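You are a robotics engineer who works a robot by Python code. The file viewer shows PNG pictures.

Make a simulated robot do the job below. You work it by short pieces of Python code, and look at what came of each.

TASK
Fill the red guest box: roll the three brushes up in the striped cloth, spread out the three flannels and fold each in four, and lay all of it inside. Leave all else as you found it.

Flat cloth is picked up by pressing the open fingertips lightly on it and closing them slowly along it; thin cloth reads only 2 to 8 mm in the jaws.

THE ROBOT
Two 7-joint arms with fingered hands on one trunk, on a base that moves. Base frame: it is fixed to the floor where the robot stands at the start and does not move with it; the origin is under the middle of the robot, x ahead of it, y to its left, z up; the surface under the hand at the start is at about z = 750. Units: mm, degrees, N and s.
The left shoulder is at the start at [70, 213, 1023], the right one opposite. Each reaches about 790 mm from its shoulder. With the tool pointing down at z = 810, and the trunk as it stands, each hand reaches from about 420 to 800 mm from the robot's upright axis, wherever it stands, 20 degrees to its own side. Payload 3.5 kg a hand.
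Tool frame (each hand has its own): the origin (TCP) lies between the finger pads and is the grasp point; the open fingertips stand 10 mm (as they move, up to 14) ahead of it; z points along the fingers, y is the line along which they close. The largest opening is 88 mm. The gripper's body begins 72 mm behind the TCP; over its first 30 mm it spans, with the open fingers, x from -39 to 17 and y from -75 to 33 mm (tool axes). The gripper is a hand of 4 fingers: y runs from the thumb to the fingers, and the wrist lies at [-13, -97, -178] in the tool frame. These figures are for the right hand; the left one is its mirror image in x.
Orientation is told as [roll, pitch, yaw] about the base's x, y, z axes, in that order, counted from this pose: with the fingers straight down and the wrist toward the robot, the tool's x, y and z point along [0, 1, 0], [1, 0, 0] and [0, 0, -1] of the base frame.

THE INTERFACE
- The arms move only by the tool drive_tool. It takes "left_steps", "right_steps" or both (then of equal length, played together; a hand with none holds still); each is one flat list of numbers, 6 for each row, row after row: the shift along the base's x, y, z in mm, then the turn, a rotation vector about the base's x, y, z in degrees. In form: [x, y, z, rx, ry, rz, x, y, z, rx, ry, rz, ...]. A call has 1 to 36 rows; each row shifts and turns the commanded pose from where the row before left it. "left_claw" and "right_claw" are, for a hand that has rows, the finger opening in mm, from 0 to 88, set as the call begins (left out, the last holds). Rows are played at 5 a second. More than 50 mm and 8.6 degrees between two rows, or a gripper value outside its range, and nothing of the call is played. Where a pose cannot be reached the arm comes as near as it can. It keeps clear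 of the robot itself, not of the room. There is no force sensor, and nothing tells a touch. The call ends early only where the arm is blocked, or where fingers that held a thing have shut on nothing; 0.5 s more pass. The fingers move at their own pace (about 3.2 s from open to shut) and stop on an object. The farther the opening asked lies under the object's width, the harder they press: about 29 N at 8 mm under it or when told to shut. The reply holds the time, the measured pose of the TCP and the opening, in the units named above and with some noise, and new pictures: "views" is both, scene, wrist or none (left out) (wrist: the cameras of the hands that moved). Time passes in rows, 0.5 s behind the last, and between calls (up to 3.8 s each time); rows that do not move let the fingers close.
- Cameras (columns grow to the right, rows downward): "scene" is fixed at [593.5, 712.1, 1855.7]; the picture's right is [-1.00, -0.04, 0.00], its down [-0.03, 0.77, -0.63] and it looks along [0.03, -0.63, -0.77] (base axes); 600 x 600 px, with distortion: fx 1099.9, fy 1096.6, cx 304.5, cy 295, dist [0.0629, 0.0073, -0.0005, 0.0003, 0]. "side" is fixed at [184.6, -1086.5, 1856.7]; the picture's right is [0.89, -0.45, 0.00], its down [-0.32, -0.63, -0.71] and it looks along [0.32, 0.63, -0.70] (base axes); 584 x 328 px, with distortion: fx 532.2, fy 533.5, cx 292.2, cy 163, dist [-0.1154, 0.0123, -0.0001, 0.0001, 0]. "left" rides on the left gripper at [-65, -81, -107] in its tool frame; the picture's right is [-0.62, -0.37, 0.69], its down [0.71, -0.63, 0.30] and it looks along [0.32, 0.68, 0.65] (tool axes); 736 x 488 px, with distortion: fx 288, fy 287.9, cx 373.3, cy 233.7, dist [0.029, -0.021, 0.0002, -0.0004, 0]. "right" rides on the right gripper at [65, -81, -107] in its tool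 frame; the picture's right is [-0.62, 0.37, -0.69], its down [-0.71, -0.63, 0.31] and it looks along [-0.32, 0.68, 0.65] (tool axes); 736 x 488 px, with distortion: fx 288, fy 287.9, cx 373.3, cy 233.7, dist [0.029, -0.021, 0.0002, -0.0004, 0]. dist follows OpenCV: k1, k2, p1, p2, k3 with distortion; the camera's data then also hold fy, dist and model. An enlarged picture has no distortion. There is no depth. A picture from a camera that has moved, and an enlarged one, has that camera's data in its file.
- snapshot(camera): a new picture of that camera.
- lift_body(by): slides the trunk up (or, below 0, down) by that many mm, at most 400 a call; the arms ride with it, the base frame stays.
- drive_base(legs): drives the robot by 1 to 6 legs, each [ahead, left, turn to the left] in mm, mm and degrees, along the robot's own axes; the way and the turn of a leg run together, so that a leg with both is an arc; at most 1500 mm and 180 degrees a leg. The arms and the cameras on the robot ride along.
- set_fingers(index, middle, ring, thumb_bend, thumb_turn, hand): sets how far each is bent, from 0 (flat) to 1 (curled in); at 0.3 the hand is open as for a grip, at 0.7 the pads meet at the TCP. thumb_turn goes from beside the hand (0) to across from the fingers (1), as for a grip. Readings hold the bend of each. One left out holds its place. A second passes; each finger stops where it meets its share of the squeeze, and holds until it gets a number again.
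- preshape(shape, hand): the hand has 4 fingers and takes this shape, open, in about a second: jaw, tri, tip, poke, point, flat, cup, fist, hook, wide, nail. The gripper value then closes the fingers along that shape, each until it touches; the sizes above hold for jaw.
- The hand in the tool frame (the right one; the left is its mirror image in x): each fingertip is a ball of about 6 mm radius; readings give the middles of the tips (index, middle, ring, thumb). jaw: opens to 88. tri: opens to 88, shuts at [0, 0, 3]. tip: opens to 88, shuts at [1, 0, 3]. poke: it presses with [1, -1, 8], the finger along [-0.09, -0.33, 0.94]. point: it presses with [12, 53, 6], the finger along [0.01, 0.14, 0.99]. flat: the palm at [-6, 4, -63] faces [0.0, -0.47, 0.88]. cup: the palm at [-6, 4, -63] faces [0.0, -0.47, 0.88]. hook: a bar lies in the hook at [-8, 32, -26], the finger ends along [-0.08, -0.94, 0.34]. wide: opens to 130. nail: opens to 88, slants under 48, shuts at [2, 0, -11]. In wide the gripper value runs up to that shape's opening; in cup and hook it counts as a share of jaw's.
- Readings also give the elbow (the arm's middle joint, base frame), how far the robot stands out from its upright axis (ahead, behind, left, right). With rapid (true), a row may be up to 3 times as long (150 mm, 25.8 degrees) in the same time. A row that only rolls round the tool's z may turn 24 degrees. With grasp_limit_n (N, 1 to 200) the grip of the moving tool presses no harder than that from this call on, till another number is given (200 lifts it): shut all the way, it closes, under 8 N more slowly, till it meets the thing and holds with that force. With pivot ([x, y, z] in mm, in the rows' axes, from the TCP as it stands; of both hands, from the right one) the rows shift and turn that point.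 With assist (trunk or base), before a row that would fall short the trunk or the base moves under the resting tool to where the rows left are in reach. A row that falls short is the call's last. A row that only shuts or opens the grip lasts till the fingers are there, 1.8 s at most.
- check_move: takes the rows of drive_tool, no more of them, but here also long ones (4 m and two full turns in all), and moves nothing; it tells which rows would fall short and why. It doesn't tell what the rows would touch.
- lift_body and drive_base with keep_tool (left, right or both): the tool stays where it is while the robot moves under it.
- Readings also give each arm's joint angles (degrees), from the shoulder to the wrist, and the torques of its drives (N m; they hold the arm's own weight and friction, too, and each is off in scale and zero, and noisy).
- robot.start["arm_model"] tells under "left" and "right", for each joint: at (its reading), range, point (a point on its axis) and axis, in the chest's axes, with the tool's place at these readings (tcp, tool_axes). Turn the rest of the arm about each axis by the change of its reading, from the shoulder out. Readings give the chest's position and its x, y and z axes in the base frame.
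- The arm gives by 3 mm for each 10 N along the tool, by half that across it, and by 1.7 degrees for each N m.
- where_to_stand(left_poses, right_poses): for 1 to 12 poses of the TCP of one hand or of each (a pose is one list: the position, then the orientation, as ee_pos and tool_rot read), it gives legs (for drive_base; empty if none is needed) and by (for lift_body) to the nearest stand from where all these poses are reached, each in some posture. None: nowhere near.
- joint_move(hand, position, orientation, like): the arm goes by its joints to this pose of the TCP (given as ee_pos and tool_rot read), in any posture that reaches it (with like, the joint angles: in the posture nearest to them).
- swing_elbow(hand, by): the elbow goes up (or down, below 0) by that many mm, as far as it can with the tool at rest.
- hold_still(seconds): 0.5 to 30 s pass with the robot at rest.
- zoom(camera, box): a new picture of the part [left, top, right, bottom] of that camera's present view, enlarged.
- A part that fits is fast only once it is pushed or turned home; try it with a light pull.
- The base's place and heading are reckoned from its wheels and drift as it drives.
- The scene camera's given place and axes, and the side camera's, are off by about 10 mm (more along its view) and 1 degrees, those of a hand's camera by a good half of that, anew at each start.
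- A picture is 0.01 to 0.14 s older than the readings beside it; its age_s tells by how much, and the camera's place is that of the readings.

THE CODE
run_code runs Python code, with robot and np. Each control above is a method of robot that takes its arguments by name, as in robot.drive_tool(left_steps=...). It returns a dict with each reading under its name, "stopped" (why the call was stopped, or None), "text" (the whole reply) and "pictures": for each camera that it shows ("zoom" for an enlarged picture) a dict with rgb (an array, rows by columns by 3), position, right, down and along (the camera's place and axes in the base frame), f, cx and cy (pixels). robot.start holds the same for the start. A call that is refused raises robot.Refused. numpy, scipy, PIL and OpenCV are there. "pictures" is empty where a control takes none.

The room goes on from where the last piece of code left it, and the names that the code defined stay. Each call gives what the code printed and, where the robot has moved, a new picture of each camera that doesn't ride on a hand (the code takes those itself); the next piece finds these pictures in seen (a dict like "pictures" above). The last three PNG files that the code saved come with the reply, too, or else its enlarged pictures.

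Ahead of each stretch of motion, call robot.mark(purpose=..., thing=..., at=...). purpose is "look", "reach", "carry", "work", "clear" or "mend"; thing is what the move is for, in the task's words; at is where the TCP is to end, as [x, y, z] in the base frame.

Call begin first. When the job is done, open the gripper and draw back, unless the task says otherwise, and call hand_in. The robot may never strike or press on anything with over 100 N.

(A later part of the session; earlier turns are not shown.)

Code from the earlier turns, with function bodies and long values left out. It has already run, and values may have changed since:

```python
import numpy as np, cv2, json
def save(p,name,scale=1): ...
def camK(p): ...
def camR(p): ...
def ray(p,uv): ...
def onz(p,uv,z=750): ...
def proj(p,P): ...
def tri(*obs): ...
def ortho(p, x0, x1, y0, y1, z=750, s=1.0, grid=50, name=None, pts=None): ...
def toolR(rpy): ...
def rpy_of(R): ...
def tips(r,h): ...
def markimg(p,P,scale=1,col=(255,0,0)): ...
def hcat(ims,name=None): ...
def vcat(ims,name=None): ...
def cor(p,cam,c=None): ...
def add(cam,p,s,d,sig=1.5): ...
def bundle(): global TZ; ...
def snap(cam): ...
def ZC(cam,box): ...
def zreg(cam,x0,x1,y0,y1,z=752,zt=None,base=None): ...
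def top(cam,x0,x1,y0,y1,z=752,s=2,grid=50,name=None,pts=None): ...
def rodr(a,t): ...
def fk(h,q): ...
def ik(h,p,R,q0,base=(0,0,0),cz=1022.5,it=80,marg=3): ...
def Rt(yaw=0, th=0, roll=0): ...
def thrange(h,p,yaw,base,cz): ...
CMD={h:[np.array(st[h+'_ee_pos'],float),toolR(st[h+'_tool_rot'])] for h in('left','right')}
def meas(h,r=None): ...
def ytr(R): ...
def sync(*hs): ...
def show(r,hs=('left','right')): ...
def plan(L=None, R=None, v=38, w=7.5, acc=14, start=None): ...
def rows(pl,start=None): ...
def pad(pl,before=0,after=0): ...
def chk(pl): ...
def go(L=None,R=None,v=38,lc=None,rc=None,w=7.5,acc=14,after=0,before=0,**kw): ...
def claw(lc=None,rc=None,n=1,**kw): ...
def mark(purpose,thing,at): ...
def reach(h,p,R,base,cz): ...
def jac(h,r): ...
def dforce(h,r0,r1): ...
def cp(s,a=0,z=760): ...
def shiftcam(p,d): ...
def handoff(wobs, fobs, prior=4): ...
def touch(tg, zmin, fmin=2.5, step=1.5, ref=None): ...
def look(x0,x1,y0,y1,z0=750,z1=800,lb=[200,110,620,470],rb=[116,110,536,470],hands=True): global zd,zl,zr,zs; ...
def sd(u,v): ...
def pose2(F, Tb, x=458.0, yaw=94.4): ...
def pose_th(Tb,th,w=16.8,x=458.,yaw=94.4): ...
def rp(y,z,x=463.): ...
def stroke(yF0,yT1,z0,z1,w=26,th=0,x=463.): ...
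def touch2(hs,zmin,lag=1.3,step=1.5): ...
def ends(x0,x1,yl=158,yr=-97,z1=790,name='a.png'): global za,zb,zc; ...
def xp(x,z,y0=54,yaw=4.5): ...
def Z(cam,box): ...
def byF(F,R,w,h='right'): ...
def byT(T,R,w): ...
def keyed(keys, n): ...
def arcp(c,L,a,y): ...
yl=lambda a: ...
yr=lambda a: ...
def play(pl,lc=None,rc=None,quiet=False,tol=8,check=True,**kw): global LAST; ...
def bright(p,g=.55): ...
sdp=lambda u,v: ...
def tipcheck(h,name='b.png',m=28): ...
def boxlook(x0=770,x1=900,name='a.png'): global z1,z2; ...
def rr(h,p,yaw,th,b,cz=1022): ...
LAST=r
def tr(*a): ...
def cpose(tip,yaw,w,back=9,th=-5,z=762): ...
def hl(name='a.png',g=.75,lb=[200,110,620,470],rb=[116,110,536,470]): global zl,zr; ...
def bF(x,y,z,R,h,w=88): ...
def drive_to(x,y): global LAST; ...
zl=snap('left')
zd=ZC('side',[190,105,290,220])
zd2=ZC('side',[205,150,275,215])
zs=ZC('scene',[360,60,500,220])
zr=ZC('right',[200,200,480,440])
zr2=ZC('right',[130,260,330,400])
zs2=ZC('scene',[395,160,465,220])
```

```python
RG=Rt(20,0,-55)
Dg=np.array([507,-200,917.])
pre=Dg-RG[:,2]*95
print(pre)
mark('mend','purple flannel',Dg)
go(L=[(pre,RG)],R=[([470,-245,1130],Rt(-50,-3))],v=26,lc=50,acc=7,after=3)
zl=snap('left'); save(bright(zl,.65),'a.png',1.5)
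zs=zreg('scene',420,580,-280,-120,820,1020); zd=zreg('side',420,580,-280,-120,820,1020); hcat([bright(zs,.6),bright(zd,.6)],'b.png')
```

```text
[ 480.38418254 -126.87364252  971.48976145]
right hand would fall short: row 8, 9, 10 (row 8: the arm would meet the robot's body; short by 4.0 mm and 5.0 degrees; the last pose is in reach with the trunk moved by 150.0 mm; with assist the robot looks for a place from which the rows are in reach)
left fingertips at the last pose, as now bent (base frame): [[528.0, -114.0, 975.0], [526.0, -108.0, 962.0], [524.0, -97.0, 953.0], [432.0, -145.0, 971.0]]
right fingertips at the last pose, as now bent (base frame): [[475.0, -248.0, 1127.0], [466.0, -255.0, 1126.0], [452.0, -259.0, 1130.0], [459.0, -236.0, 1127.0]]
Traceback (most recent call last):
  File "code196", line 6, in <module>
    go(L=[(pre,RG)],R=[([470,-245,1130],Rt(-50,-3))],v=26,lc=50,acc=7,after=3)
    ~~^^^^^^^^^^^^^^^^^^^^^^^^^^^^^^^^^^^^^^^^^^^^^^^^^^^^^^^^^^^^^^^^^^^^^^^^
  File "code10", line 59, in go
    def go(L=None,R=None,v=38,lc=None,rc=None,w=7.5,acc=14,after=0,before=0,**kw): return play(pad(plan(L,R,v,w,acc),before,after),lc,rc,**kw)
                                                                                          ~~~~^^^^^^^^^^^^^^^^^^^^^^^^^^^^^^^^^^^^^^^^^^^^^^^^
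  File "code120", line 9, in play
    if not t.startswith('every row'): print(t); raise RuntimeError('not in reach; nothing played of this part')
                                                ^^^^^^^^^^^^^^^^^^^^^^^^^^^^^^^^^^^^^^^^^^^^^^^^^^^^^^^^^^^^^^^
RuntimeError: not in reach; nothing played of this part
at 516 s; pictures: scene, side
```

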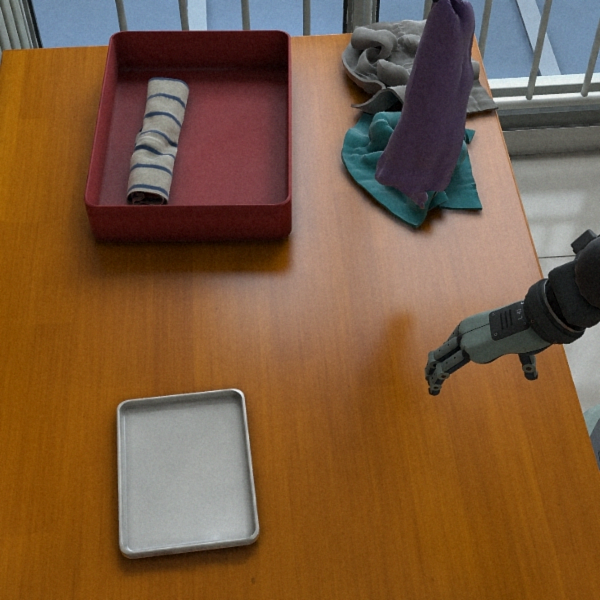

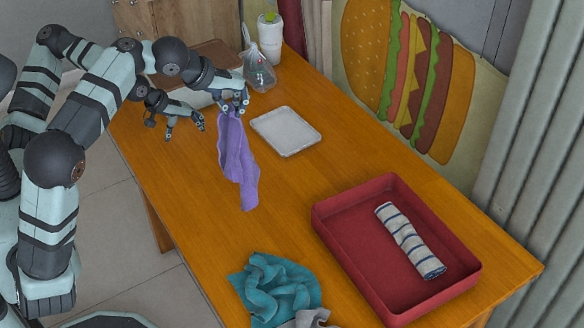

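```python
def Rz2(a): a=np.radians(a); return np.array([[np.cos(a),-np.sin(a)],[np.sin(a),np.cos(a)]])
for g,yw in (([490,-280,1125],-42),([500,-290,1120],-35)):
    D_=np.r_[np.array(g[:2])+Rz2(yw)@[-20,58],g[2]-229]
    RG=Rt(70+yw,0,-55); inw=RG[:,2].copy(); inw[2]=0; inw/=np.linalg.norm(inw)
    Dg=D_+inw*14+[0,0,15]; pre=Dg-RG[:,2]*95
    pl=plan(L=[(pre,RG),(Dg,RG)],R=[(g,Rt(yw,-3)),(g,Rt(yw,-3))],v=26)
    t=robot.check_move(**rows(pl))['text']; print(g,yw,Dg.round(),pre.round(),t[:200])
    if t.startswith('every'): break
```

```text
[490, -280, 1125] -42 [ 521. -236.  911.] [ 484. -167.  965.] right hand would fall short: row 10 (row 10: the arm would meet the robot's body; short by 3.0 mm and 2.0 degrees; the last pose is in reach with the trunk moved by 50.0 mm; with assist the robot look
[500, -290, 1120] -35 [ 525. -242.  906.] [ 480. -179.  960.] every row is in reach
left fingertips at the last pose, as now bent (base frame): [[567.0, -218.0, 909.0], [564.0, -212.0, 897.0], [559.0, -202.0, 887.0], [483.0, -272.0, 906.0]]
right fingertips at t
at 516 s; pictures: scene, side
```

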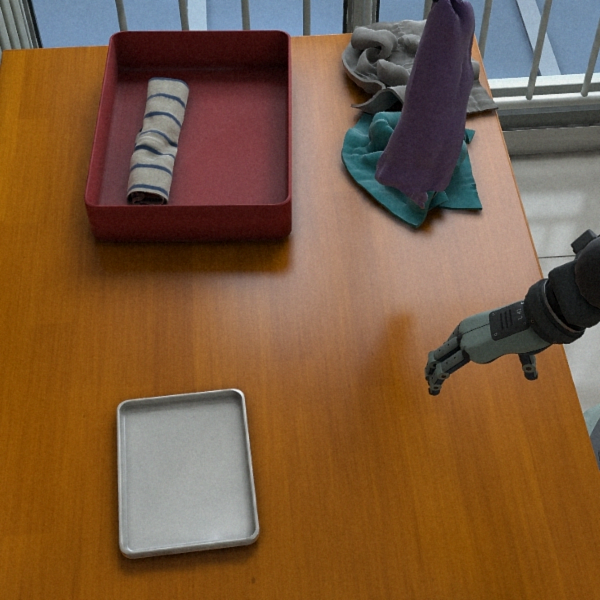

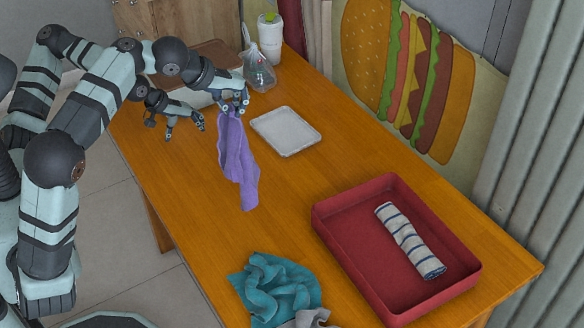

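```python
mark('mend','purple flannel',Dg)
go(L=[(pre,RG)],R=[(g,Rt(yw,-3))],v=26,lc=50,acc=7)
zl=snap('left'); save(bright(zl,.65),'a.png',1.5)
zs=zreg('scene',440,600,-330,-160,820,1000); zd=zreg('side',440,600,-330,-160,820,1020); hcat([bright(zs,.6),bright(zd,.6)],'b.png')
```

```text
t 519.3 stopped: None base [-58.0, -184.8, -0.3] chest [-55.5, -184.3, 1022.6]
  left [ 480.4 -178.7  960.8] ytr [ 35.   -0.2 -54.8] err [0.1 0.  0.3] w 50.5 q [124, 23, 73, 121, 66, 38, 62]
  right [ 499.9 -290.4 1120.4] ytr [-34.9  -3.2  -0.1] err [-0.1 -0.4  0.4] w 0.0 q [153, -12, 33, 60, 72, -46, -4]
at 520 s; pictures: scene, side, a.png, b.png
```

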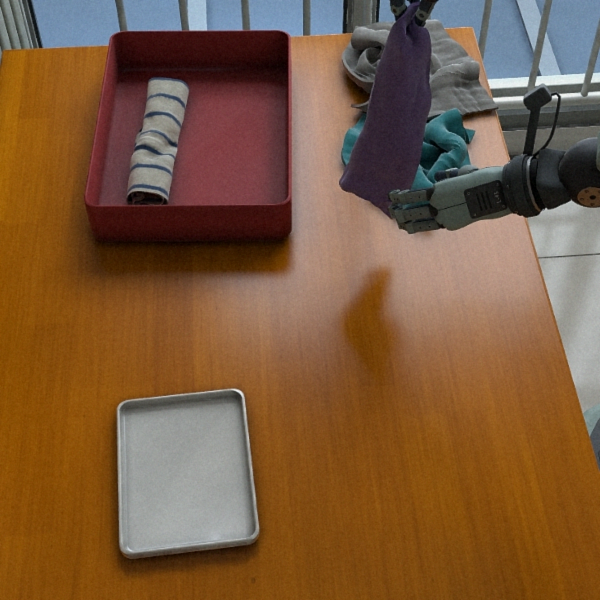

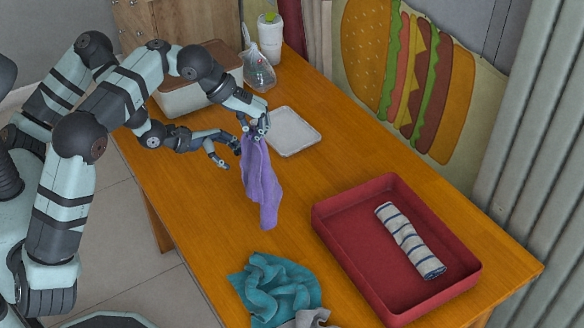

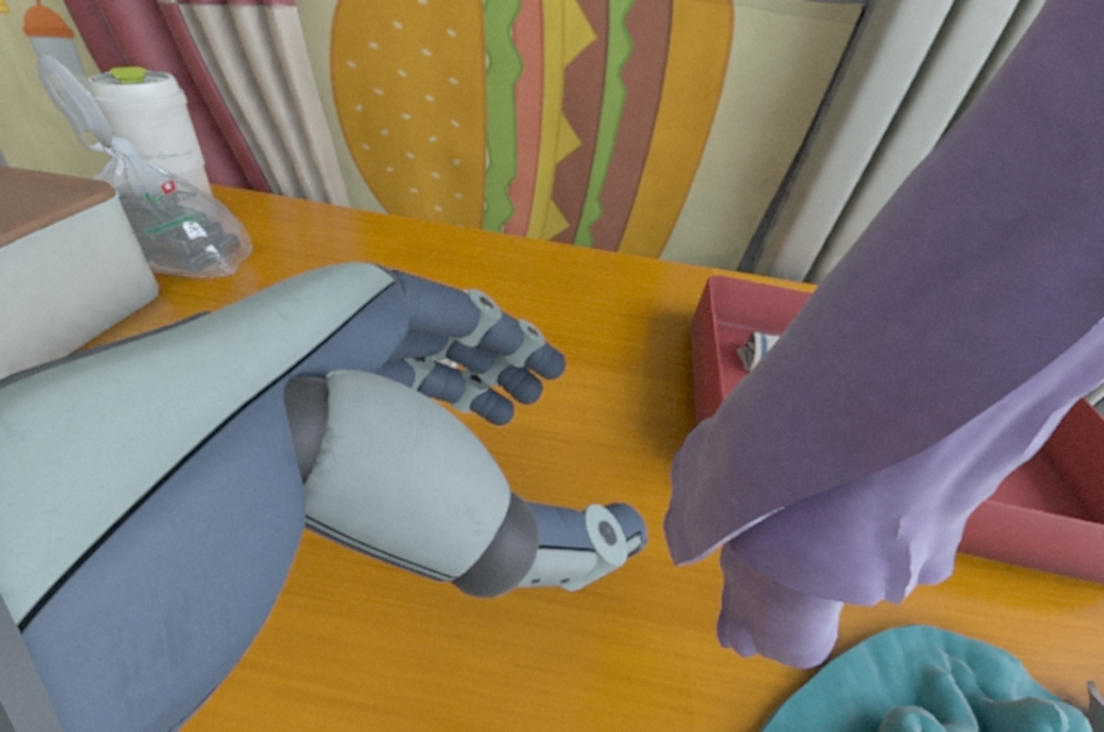

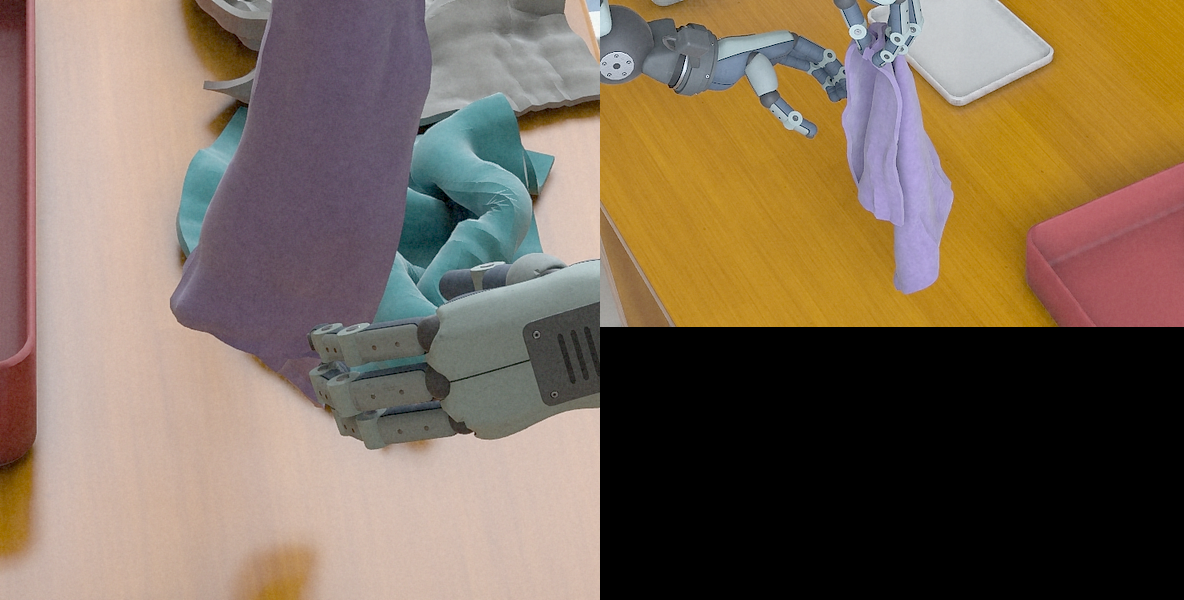

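```python
zl=ZC('left',[400,260,620,430]); zr=ZC('right',[130,260,330,400]); hcat([bright(zl,.6),bright(zr,.6)],'a.png')
zd=zreg('side',470,570,-300,-200,850,980); save(bright(zd,.6),'b.png',1.5)
```

```text
at 520 s; pictures: a.png, b.png
```

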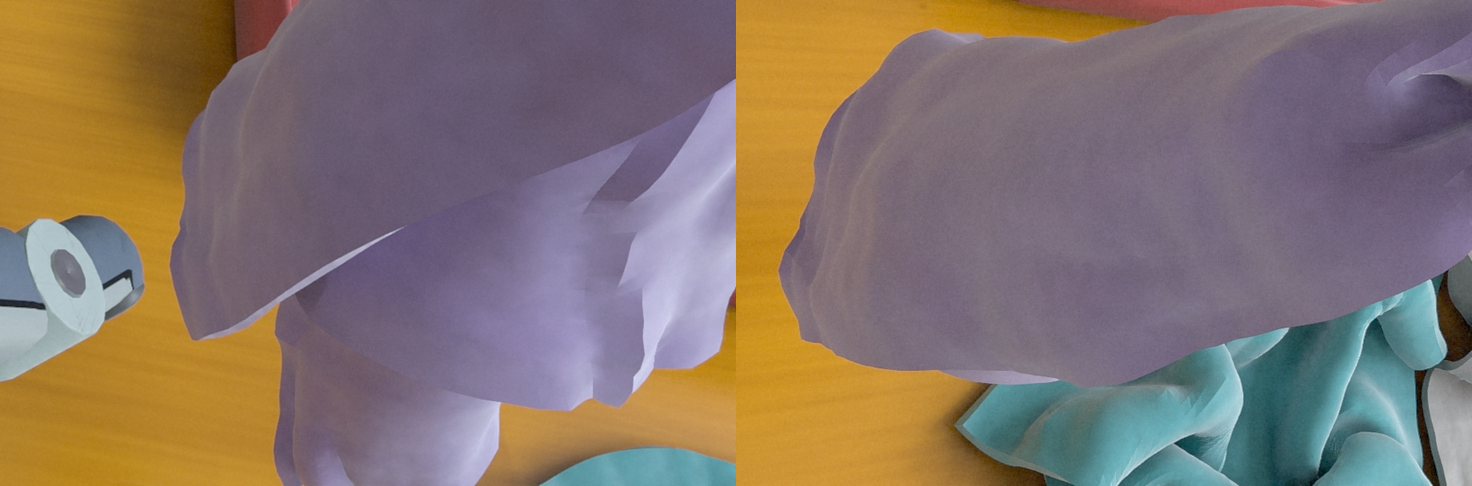

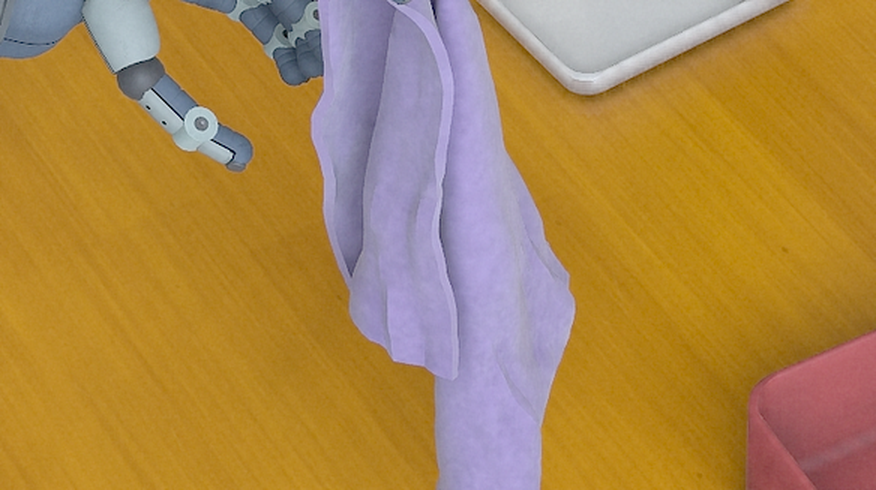

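```python
print('D',tr((zl,(194,337)),(zr,(803-736,339))))
print('bottom edge kink',tr((zl,(171,265)),(zr,(779-736,272))))
print('lobe',tr((zl,(236,63)),(zr,(932-736,30))))
print('up edge',tr((zl,(400,232)),(zd,np.array([333,235])/1.5)),tr((zl,(600,150)),(zd,np.array([313,125])/1.5)))
print('inner lobe',tr((zl,(330,335)),(zd,np.array([352,310])/1.5)))
print(tips(LAST,'left').round(1),RG.round(2))
```

```text
D (array([ 488.7, -240.3,  875. ]), [4.4, 4.4])
bottom edge kink (array([ 505.3, -232.8,  875.6]), [3.4, 3.4])
lobe (array([ 574.7, -252.1,  881.6]), [7.1, 7.1])
up edge (array([ 476.3, -251.5,  946.7]), [3.1, 3.1]) (array([ 467.1, -249.3,  998.5]), [6.2, 6.2])
inner lobe (array([ 479.2, -255.7,  904.8]), [2.4, 2.4])
[[ 509.3 -166.1  962.9]
 [ 503.8 -158.   951.8]
 [ 499.  -148.9  942.3]
 [ 455.9 -198.8  959.5]] [[-0.33  0.82  0.47]
 [ 0.47  0.57 -0.67]
 [-0.82  0.   -0.57]]
at 520 s; pictures: none, as the robot has not moved
```

```python
G=np.array([500,-241,890.])
for yw,th,ro in ((55,0,-60),(62,0,-65),(70,0,-70),(60,-15,-70),(50,0,-70),(60,15,-70),(-80,0,55)):
    RG=Rt(yw,th,ro); pre=G-RG[:,2]*55
    pl=plan(L=[(pre,RG),(G,RG)],v=26)
    t=robot.check_move(**rows(pl))['text']; print(yw,th,ro,t[:170].replace('\n',' | '))
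```

```text
55 0 -60 every row is in reach | left fingertips at the last pose, as now bent (base frame): [[523.0, -219.0, 893.0], [516.0, -214.0, 881.0], [509.0, -208.0, 870.0], [483.0, -268.0,
62 0 -65 left hand would fall short: row 5, 6 (row 5: the arm would meet the robot's body; short by 8.0 mm and 3.0 degrees; another posture of the arm reaches the last pose; with 
70 0 -70 left hand would fall short: row 5, 6, 7 (row 5: the arm would meet the robot's body; short by 7.0 mm and 4.0 degrees; another posture of the arm reaches the last pose; wi
60 -15 -70 left hand would fall short: row 4, 5, 6 (row 4: the arm would meet the robot's body; short by 5.0 mm and 3.0 degrees; another posture of the arm reaches the last pose; wi
50 0 -70 every row is in reach | left fingertips at the last pose, as now bent (base frame): [[524.0, -221.0, 894.0], [520.0, -217.0, 881.0], [514.0, -211.0, 869.0], [481.0, -266.0,
60 15 -70 every row is in reach | left fingertips at the last pose, as now bent (base frame): [[520.0, -217.0, 886.0], [513.0, -217.0, 873.0], [506.0, -215.0, 861.0], [486.0, -269.0,
-80 0 55 every row is in reach | left fingertips at the last pose, as now bent (base frame): [[506.0, -271.0, 884.0], [513.0, -270.0, 896.0], [518.0, -270.0, 909.0], [496.0, -209.0,
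at 520 s; pictures: scene, side
```

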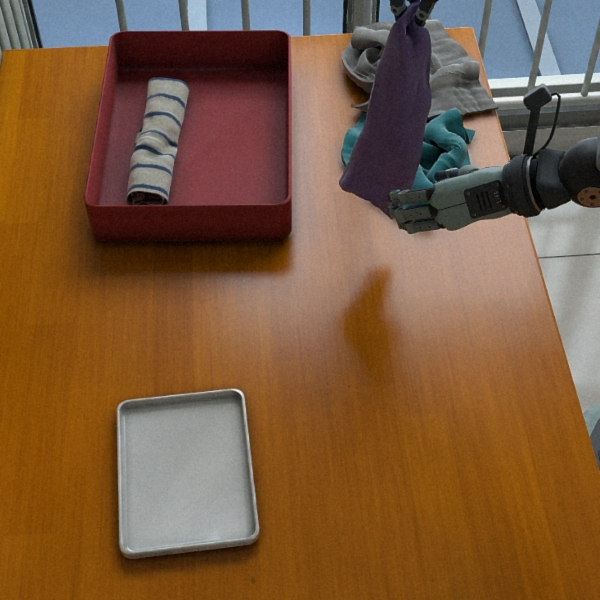

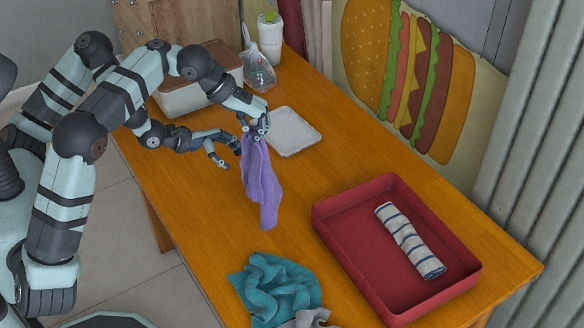

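```python
RG=Rt(56,8,-68); G=np.array([499,-240,892.])
mark('mend','purple flannel',G)
go(L=[(G-RG[:,2]*55,RG),(G,RG)],v=[22,12],acc=6,lc=36)
print(tips(LAST,'left').round(1))
zl=ZC('left',[280,170,520,370]); zr=ZC('right',[130,260,330,400]); hcat([bright(zl,.6),bright(zr,.6)],'a.png')
zd=zreg('side',470,550,-280,-200,860,950); zs=zreg('scene',460,550,-280,-200,860,930); hcat([bright(zs,.6),bright(zd,.6)],'b.png')
```

```text
t 523.2 stopped: None base [-58.0, -184.8, -0.3] chest [-55.4, -185.1, 1022.5]
  left [ 499.1 -240.   892.7] ytr [ 55.9   8.  -67.9] err [0.1 0.  0.7] w 34.2 q [126, -18, 52, 103, 73, 34, 120]
[[ 517.  -223.4  892.6]
 [ 510.7 -220.5  879.9]
 [ 504.2 -216.9  868. ]
 [ 487.7 -261.6  894.6]]
at 523 s; pictures: scene, side, a.png, b.png
```

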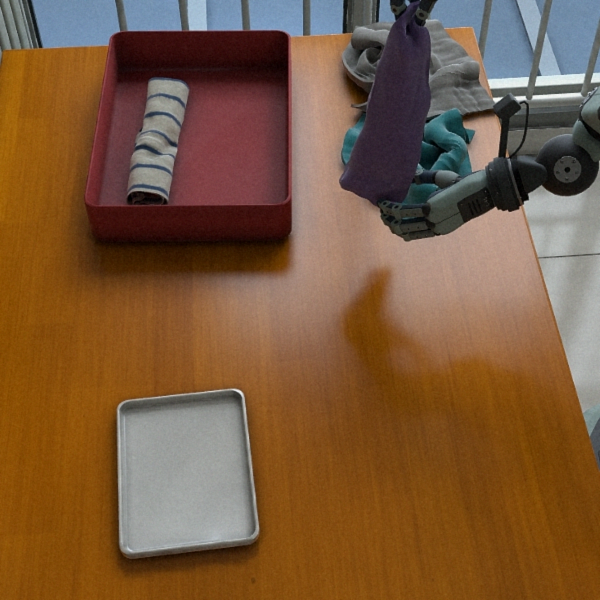

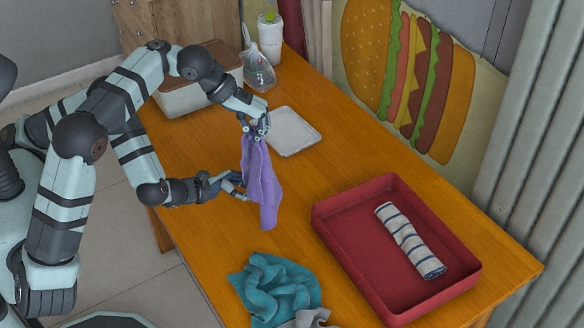

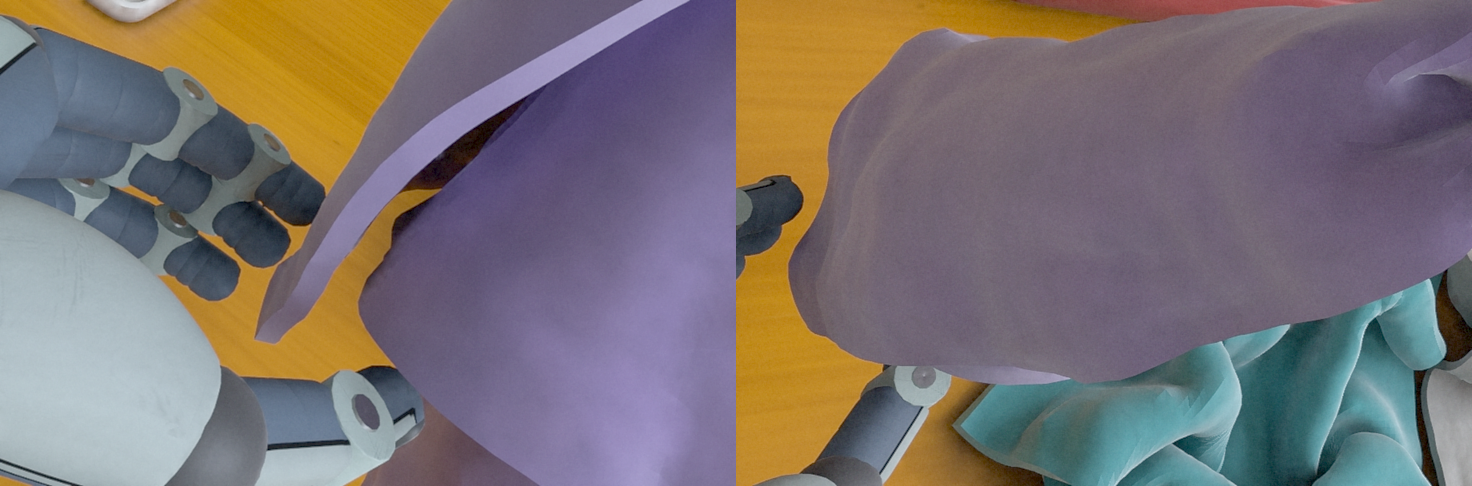

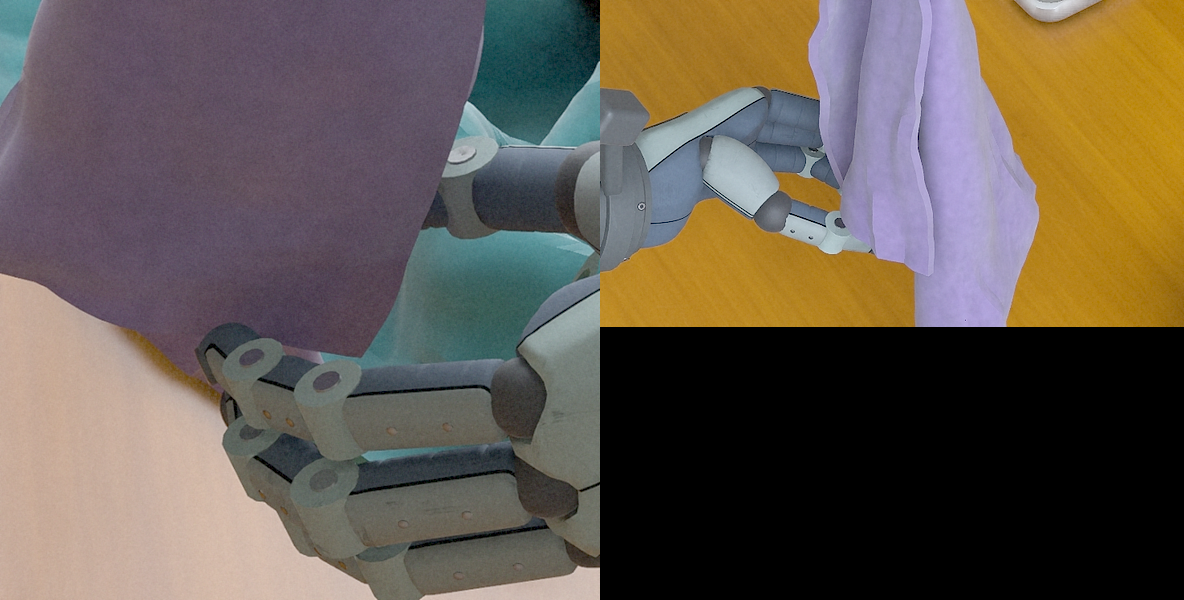

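```python
print('D',tr((zl,(264,341)),(zs,(363,355))), tr((zl,(264,341)),(zr,(812-736,333))))
print('lobe',tr((zl,(400,372)),(zd,(842-600,222))))
print('idx',tr((zl,(300,197)),(zs,(225,352))))
```

```text
D (array([ 489.4, -239.1,  880. ]), [1.3, 1.3]) (array([ 487.2, -242.3,  884. ]), [3.7, 3.7])
lobe (array([ 476.6, -262.3,  908.1]), [3.7, 3.7])
idx (array([ 515.9, -225. ,  893.3]), [2.5, 2.5])
at 523 s; pictures: none, as the robot has not moved
```

```python
pl={'left':keyed([(0,)+tuple(CMD['left']),(3,G+[3,0,2],RG),(8,G+[3,0,2],RG)],8)}
r=play(pl,lc=0,grasp_limit_n=12); print(r['left_fingertips'])
mark('work','purple flannel',[540,-50,1050])
go(L=[([505,-190,905],Rt(42,4,-55)),([520,-120,970],Rt(20,0,-30))],R=[([505,-288,1105],Rt(-25,-2)),([520,-280,1080],Rt(-10,0))],v=20,acc=6)
print(LAST['left_fingertips'])
look(440,640,-330,-60,780,1100,lb=[150,0,736,488],rb=[0,0,586,488])
```

```text
t 525.3 stopped: None base [-58.0, -184.8, -0.3] chest [-55.4, -185.1, 1022.5]
  left [ 501.4 -239.7  894.3] ytr [ 55.9   8.  -67.9] err [-0.6  0.3  0.3] w 0.0 q [126, -17, 52, 103, 73, 34, 120]
[[-5.3, 0.1, 3.4], [9.6, 0.0, 2.6], [23.1, -1.4, 0.9], [0.7, -9.4, 4.7]]
t 528.9 stopped: None base [-58.0, -184.8, -0.3] chest [-55.2, -184.5, 1022.5]
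  left [ 520.1 -120.5  970.5] ytr [ 20.1   0.  -30. ] err [ 0.1 -0.5  0.5] w 0.0 q [147, 16, 39, 105, 32, -1, 28]
  right [ 519.6 -280.2 1080.3] ytr [-9.9 -0.2 -0. ] err [-0.4 -0.2  0.3] w 0.0 q [151, 2, 41, 73, 56, -34, -12]
[[-6.7, -0.7, 1.1], [9.6, 0.0, 2.6], [23.1, -1.4, 0.9], [0.9, -8.6, 2.9]]
at 531 s; pictures: scene, side, a.png, b.png
```

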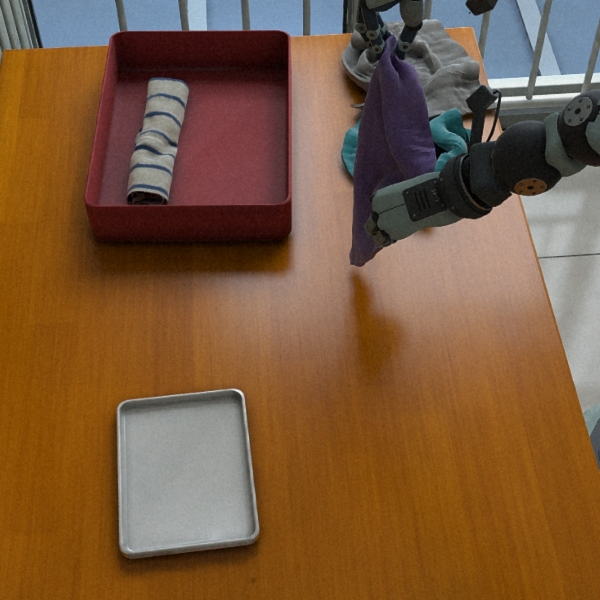

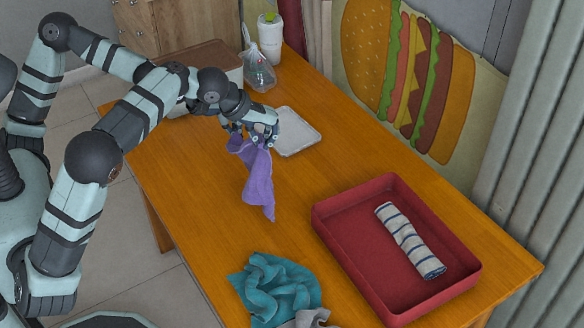

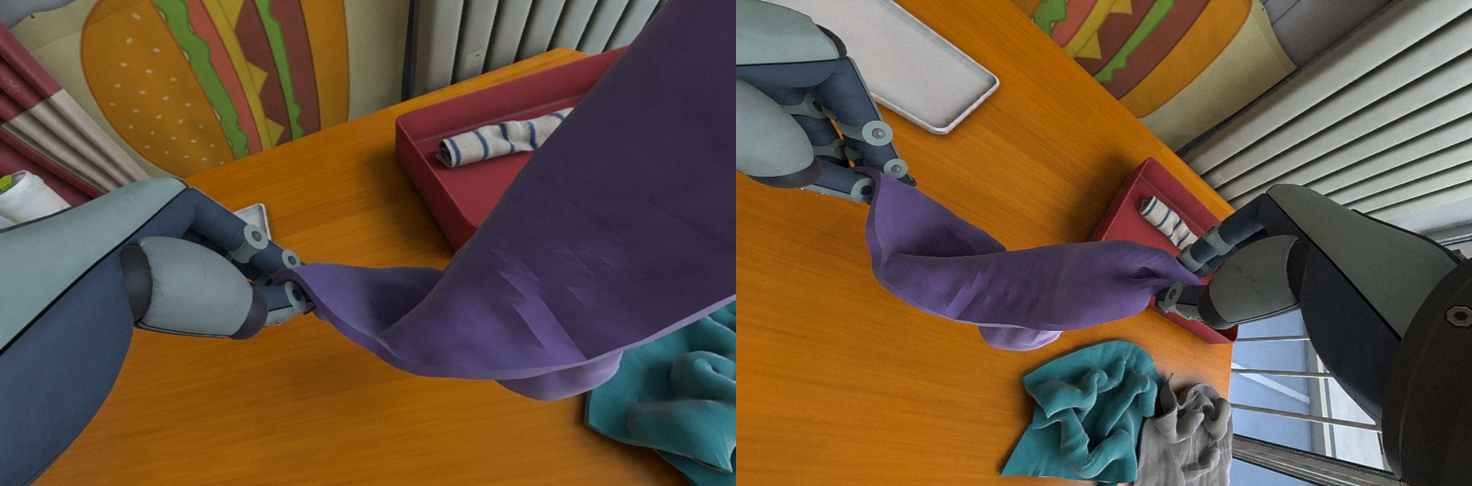

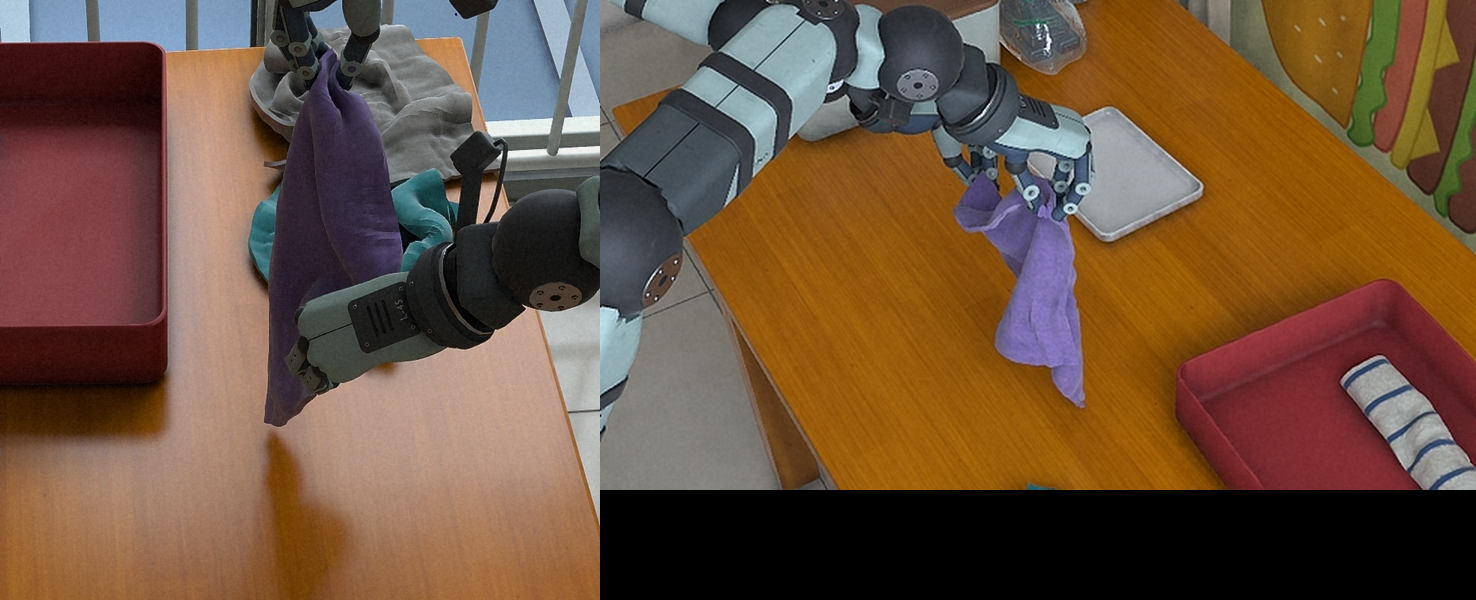

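```python
mark('work','purple flannel',[600,-258,990])
go(L=[([555,-62,1030],Rt(6,0,-10)),([600,-20,1047],Rt(0,0))],R=[([560,-268,1035],Rt(-3,0)),([600,-258,992],Rt(0,0))],v=20,acc=6)
print(LAST['left_fingertips'],LAST['right_fingertips'])
look(450,680,-330,30,750,1060,lb=[150,0,736,488],rb=[0,0,586,488])
```

```text
t 534.4 stopped: None base [-58.0, -184.8, -0.3] chest [-54.7, -184.2, 1022.3]
  left [ 600.6  -20.6 1047.1] ytr [-0.1 -0.1  0.2] err [ 0.6 -0.6  0.1] w 0.0 q [142, 3, 20, 62, 28, -41, -17]
  right [ 600.  -257.1  992.6] ytr [-0.2 -0.3 -0.1] err [0.  0.9 0.6] w 0.0 q [134, -2, 37, 60, 43, -30, -18]
[[-6.7, -0.7, 1.1], [9.6, 0.0, 2.6], [23.1, -1.4, 0.9], [0.9, -8.6, 2.9]] [[2.1, 4.9, 3.6], [-9.9, 4.1, 4.4], [-23.3, -0.7, 0.8], [-1.3, -14.1, 3.6]]
at 536 s; pictures: scene, side, a.png, b.png
```

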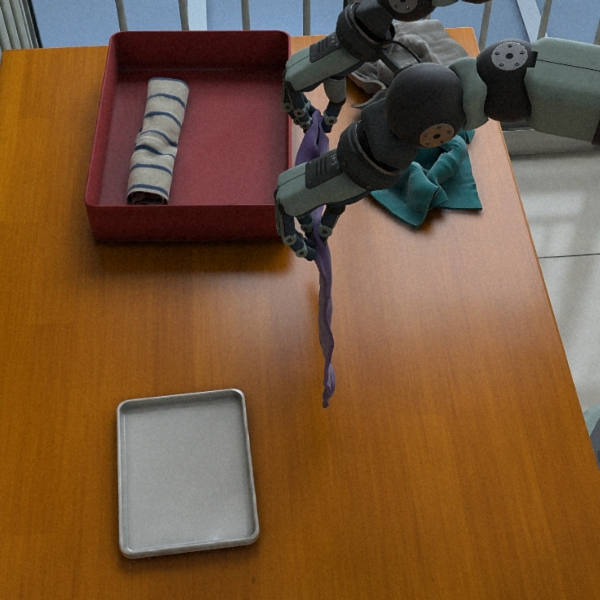

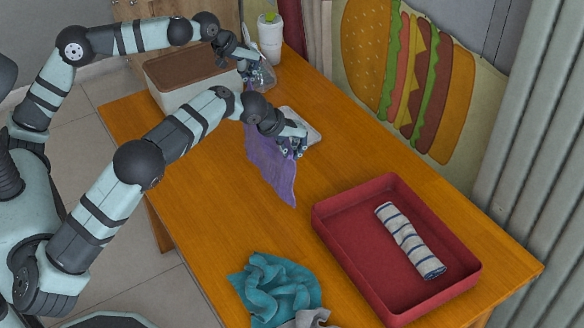

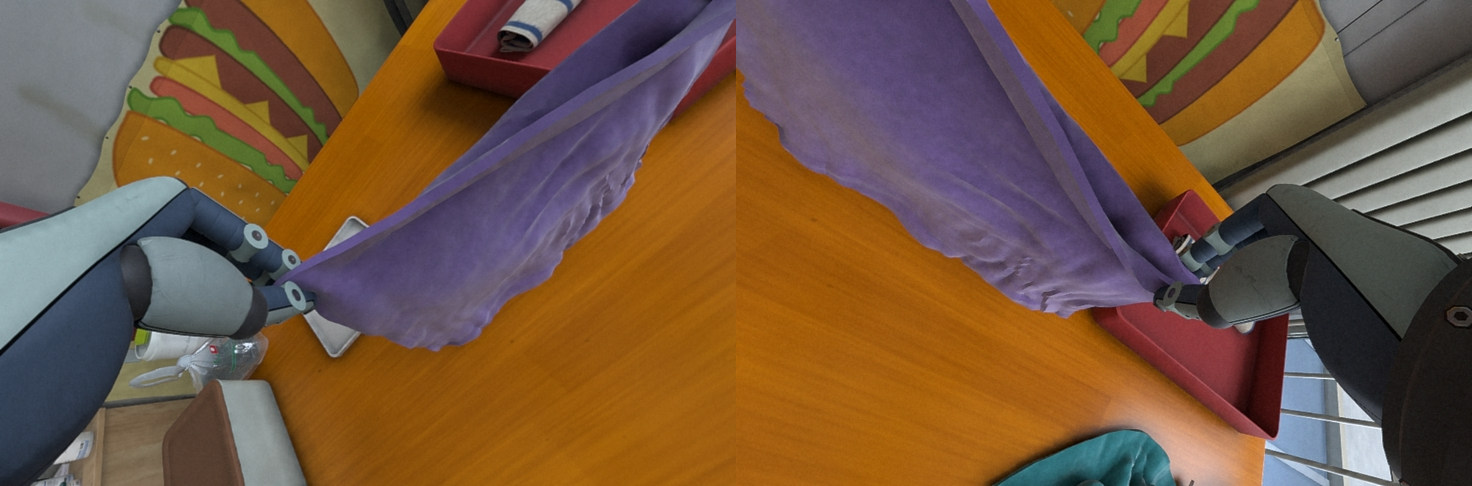

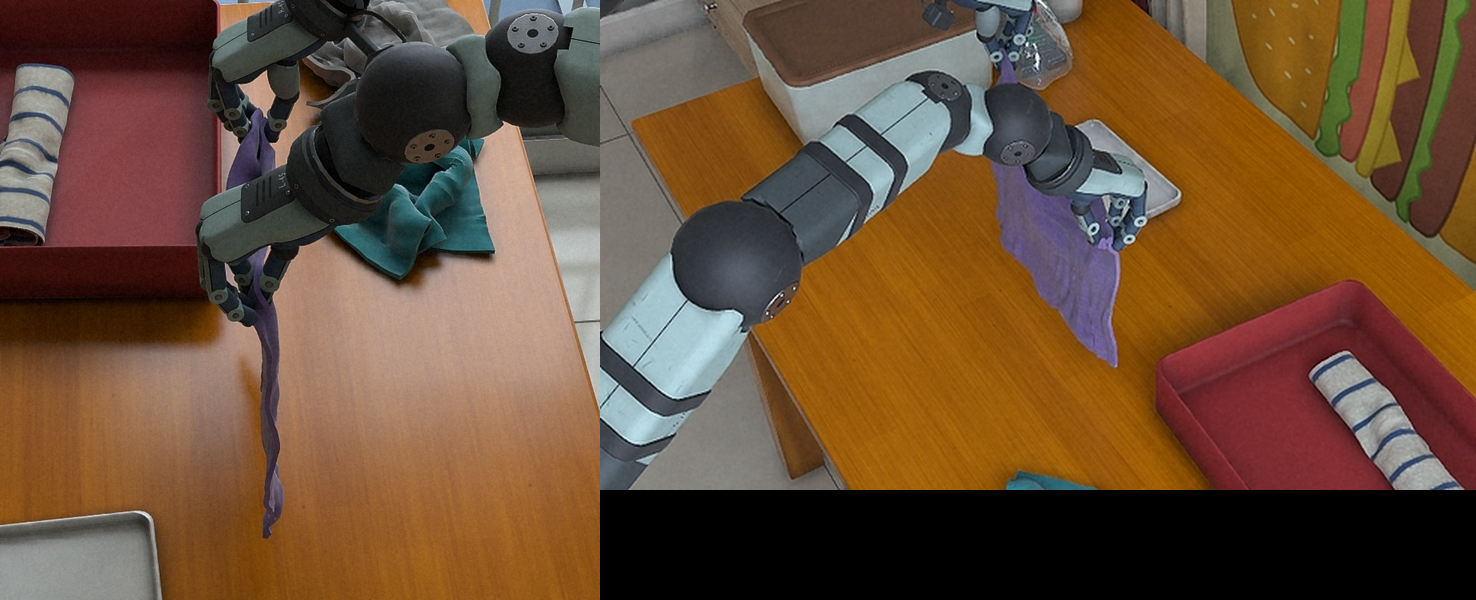

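```python
print('bl',tr((zs,(266,538)),(zl,(436,350))), tr((zs,(266,538)),(zl,(412,348))))
print('br',tr((zd,sd(1117,368)),(zr,(1065-736,317))))
```

```text
bl (array([581.1,   6.8, 795.2]), [3.1, 3.1]) (array([586.4,  21.3, 819.2]), [2.3, 2.3])
br (array([ 603.5, -268.9,  791.7]), [0.4, 0.4])
at 536 s; pictures: none, as the robot has not moved
```

```python
mark('work','purple flannel',[409,-258,766])
pl=plan(L=[([592,-20,1000],None),([492,-20,892],None),([422,-19,825],None),([376,-16,780],None),([358,-14,766],None)],
        R=[([594,-258,948],None),([494,-258,840],None),([424,-258,775],None),([412,-258,767],None),([409,-258,765],None)],v=[18,24,22,16,10],acc=6)
r=play(pl)
pL=CMD['left'][0].copy(); pR=CMD['right'][0].copy()
L=keyed([(0,pL,Rt()),(5,pL+[-8,0,2],Rt()),(9,pL+[-14,0,6],Rt()),(13,pL+[-14,0,26],Rt())],13)
R=keyed([(0,pR,Rt()),(2,pR+[-3,0,-1],Rt()),(10,pR+[-26,0,0],Rt()),(13,pR+[-30,0,22],Rt())],13)
r=play({'left':L,'right':R},lc=60,rc=66,grasp_limit_n=200)
hl(); top('scene',280,660,-340,60,754,2,name='b.png')
```

```text
t 541.4 stopped: None base [-58.0, -184.8, -0.3] chest [-55.5, -184.4, 1022.0]
  left [357.7 -14.1 766.7] ytr [-0.2 -0.1  0.2] err [-0.3 -0.1  0.7] w 0.0 q [138, 13, 21, 139, 28, 34, 8]
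  right [ 408.5 -257.8  766.4] ytr [-0.2 -0.2 -0.2] err [-0.5  0.2  1.4] w 0.0 q [127, 4, 41, 121, 46, 23, 17]
t 544.6 stopped: None base [-58.0, -184.8, -0.3] chest [-55.8, -184.3, 1021.3]
  left [343.5 -13.9 792.7] ytr [-0.3 -0.1  0.2] err [-0.5  0.1  0.7] w 61.2 q [145, 13, 22, 144, 30, 31, 10]
  right [ 377.9 -257.7  787.6] ytr [-0.2 -0.2 -0.2] err [-1.1  0.3  0.6] w 63.8 q [132, 5, 45, 129, 51, 22, 24]
at 545 s; pictures: scene, side, a.png, b.png
```

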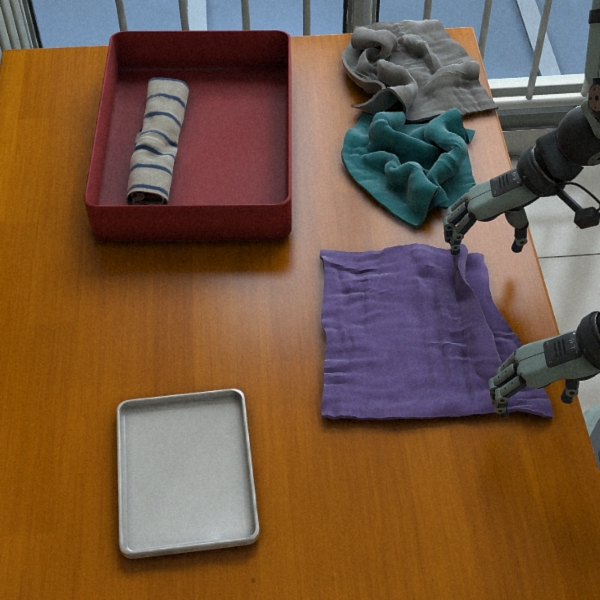

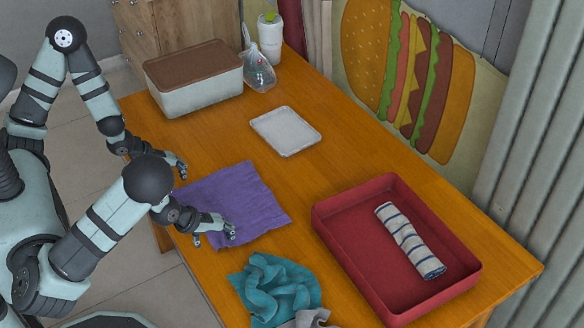

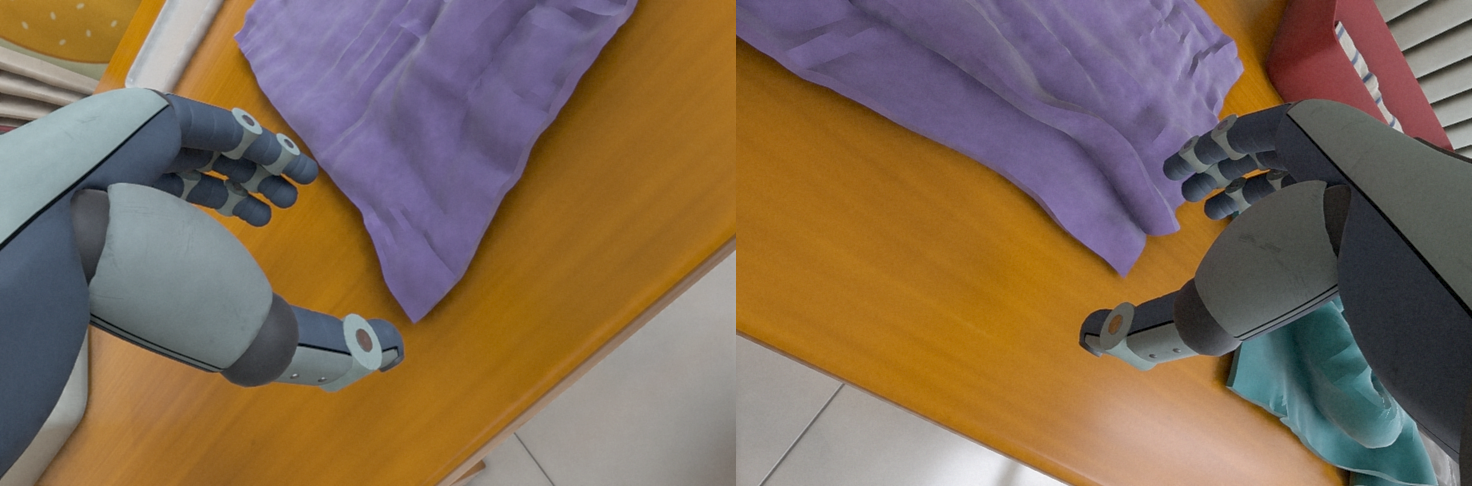

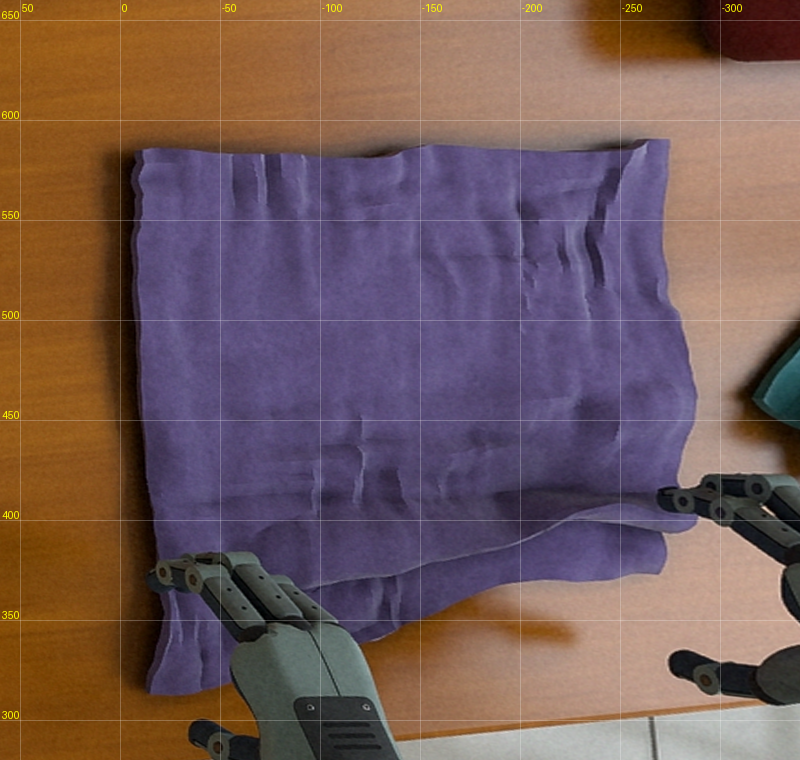

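```python
print('R corner',onz(zr,[(1125-736,277),(1060-736,225),(1000-736,175)],755).round(1).tolist(),'ridge',onz(zr,[(1150-736,235),(1100-736,175)],768).round(1).tolist())
print('L edge',onz(zl,[(415,322),(345,195),(290,130),(237,36)],754).round(1).tolist())
```

```text
R corner [[376.3, -272.5, 755.0], [373.3, -233.3, 755.0], [371.6, -202.0, 755.0]] ridge [[393.1, -266.5, 768.0], [396.6, -230.4, 768.0]]
L edge [[314.6, -9.4, 754.0], [382.2, -12.7, 754.0], [450.2, -4.4, 754.0], [593.5, -5.6, 754.0]]
at 545 s; pictures: none, as the robot has not moved
```

```python
mark('work','purple flannel',[377,-256,761])
R1=Rt(0,-1.2)
F=np.array([428,-265,758.3])
go(L=[([400,-22,790],Rt()),([451,-26,778],Rt(0,-1))],R=[byF(F+[0,0,22],R1,32),byF(F+[0,0,14],R1,32)],v=12,acc=6,lc=56,rc=32,after=1,quiet=True)
go(R=[byF(F,R1,32)],v=7,acc=5); print(tips(LAST,'right').round(1))
pl={'right':keyed([(0,)+tuple(CMD['right']),(11,)+byF(F+[0,0,-.7],R1,88)],11)}
play(pl,rc=88); print(tips(LAST,'right').round(1))
hl(); top('scene',280,660,-340,60,754,2,name='b.png')
```

```text
t 549.0 stopped: None base [-58.0, -184.8, -0.3] chest [-55.8, -184.4, 1022.3]
  right [ 404.7 -255.7  762.8] ytr [-0.2 -1.4  0. ] err [-0.9  0.3  2.3] w 31.3 q [126, 4, 42, 122, 48, 26, 19]
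[[ 427.3 -250.7  759.6]
 [ 425.8 -265.1  760.9]
 [ 427.5 -279.8  762.4]
 [ 381.6 -256.5  759.6]]
t 551.7 stopped: None base [-58.0, -184.8, -0.3] chest [-55.6, -184.2, 1022.2]
  right [ 377.3 -255.7  761.2] ytr [-0.2 -1.7 -0.1] err [-0.4  0.3  2. ] w 82.4 q [127, 2, 43, 128, 51, 28, 27]
[[ 427.4 -250.7  761.8]
 [ 427.  -264.8  758.9]
 [ 427.6 -278.4  763. ]
 [ 327.7 -254.4  758.4]]
at 552 s; pictures: scene, side, a.png, b.png
```

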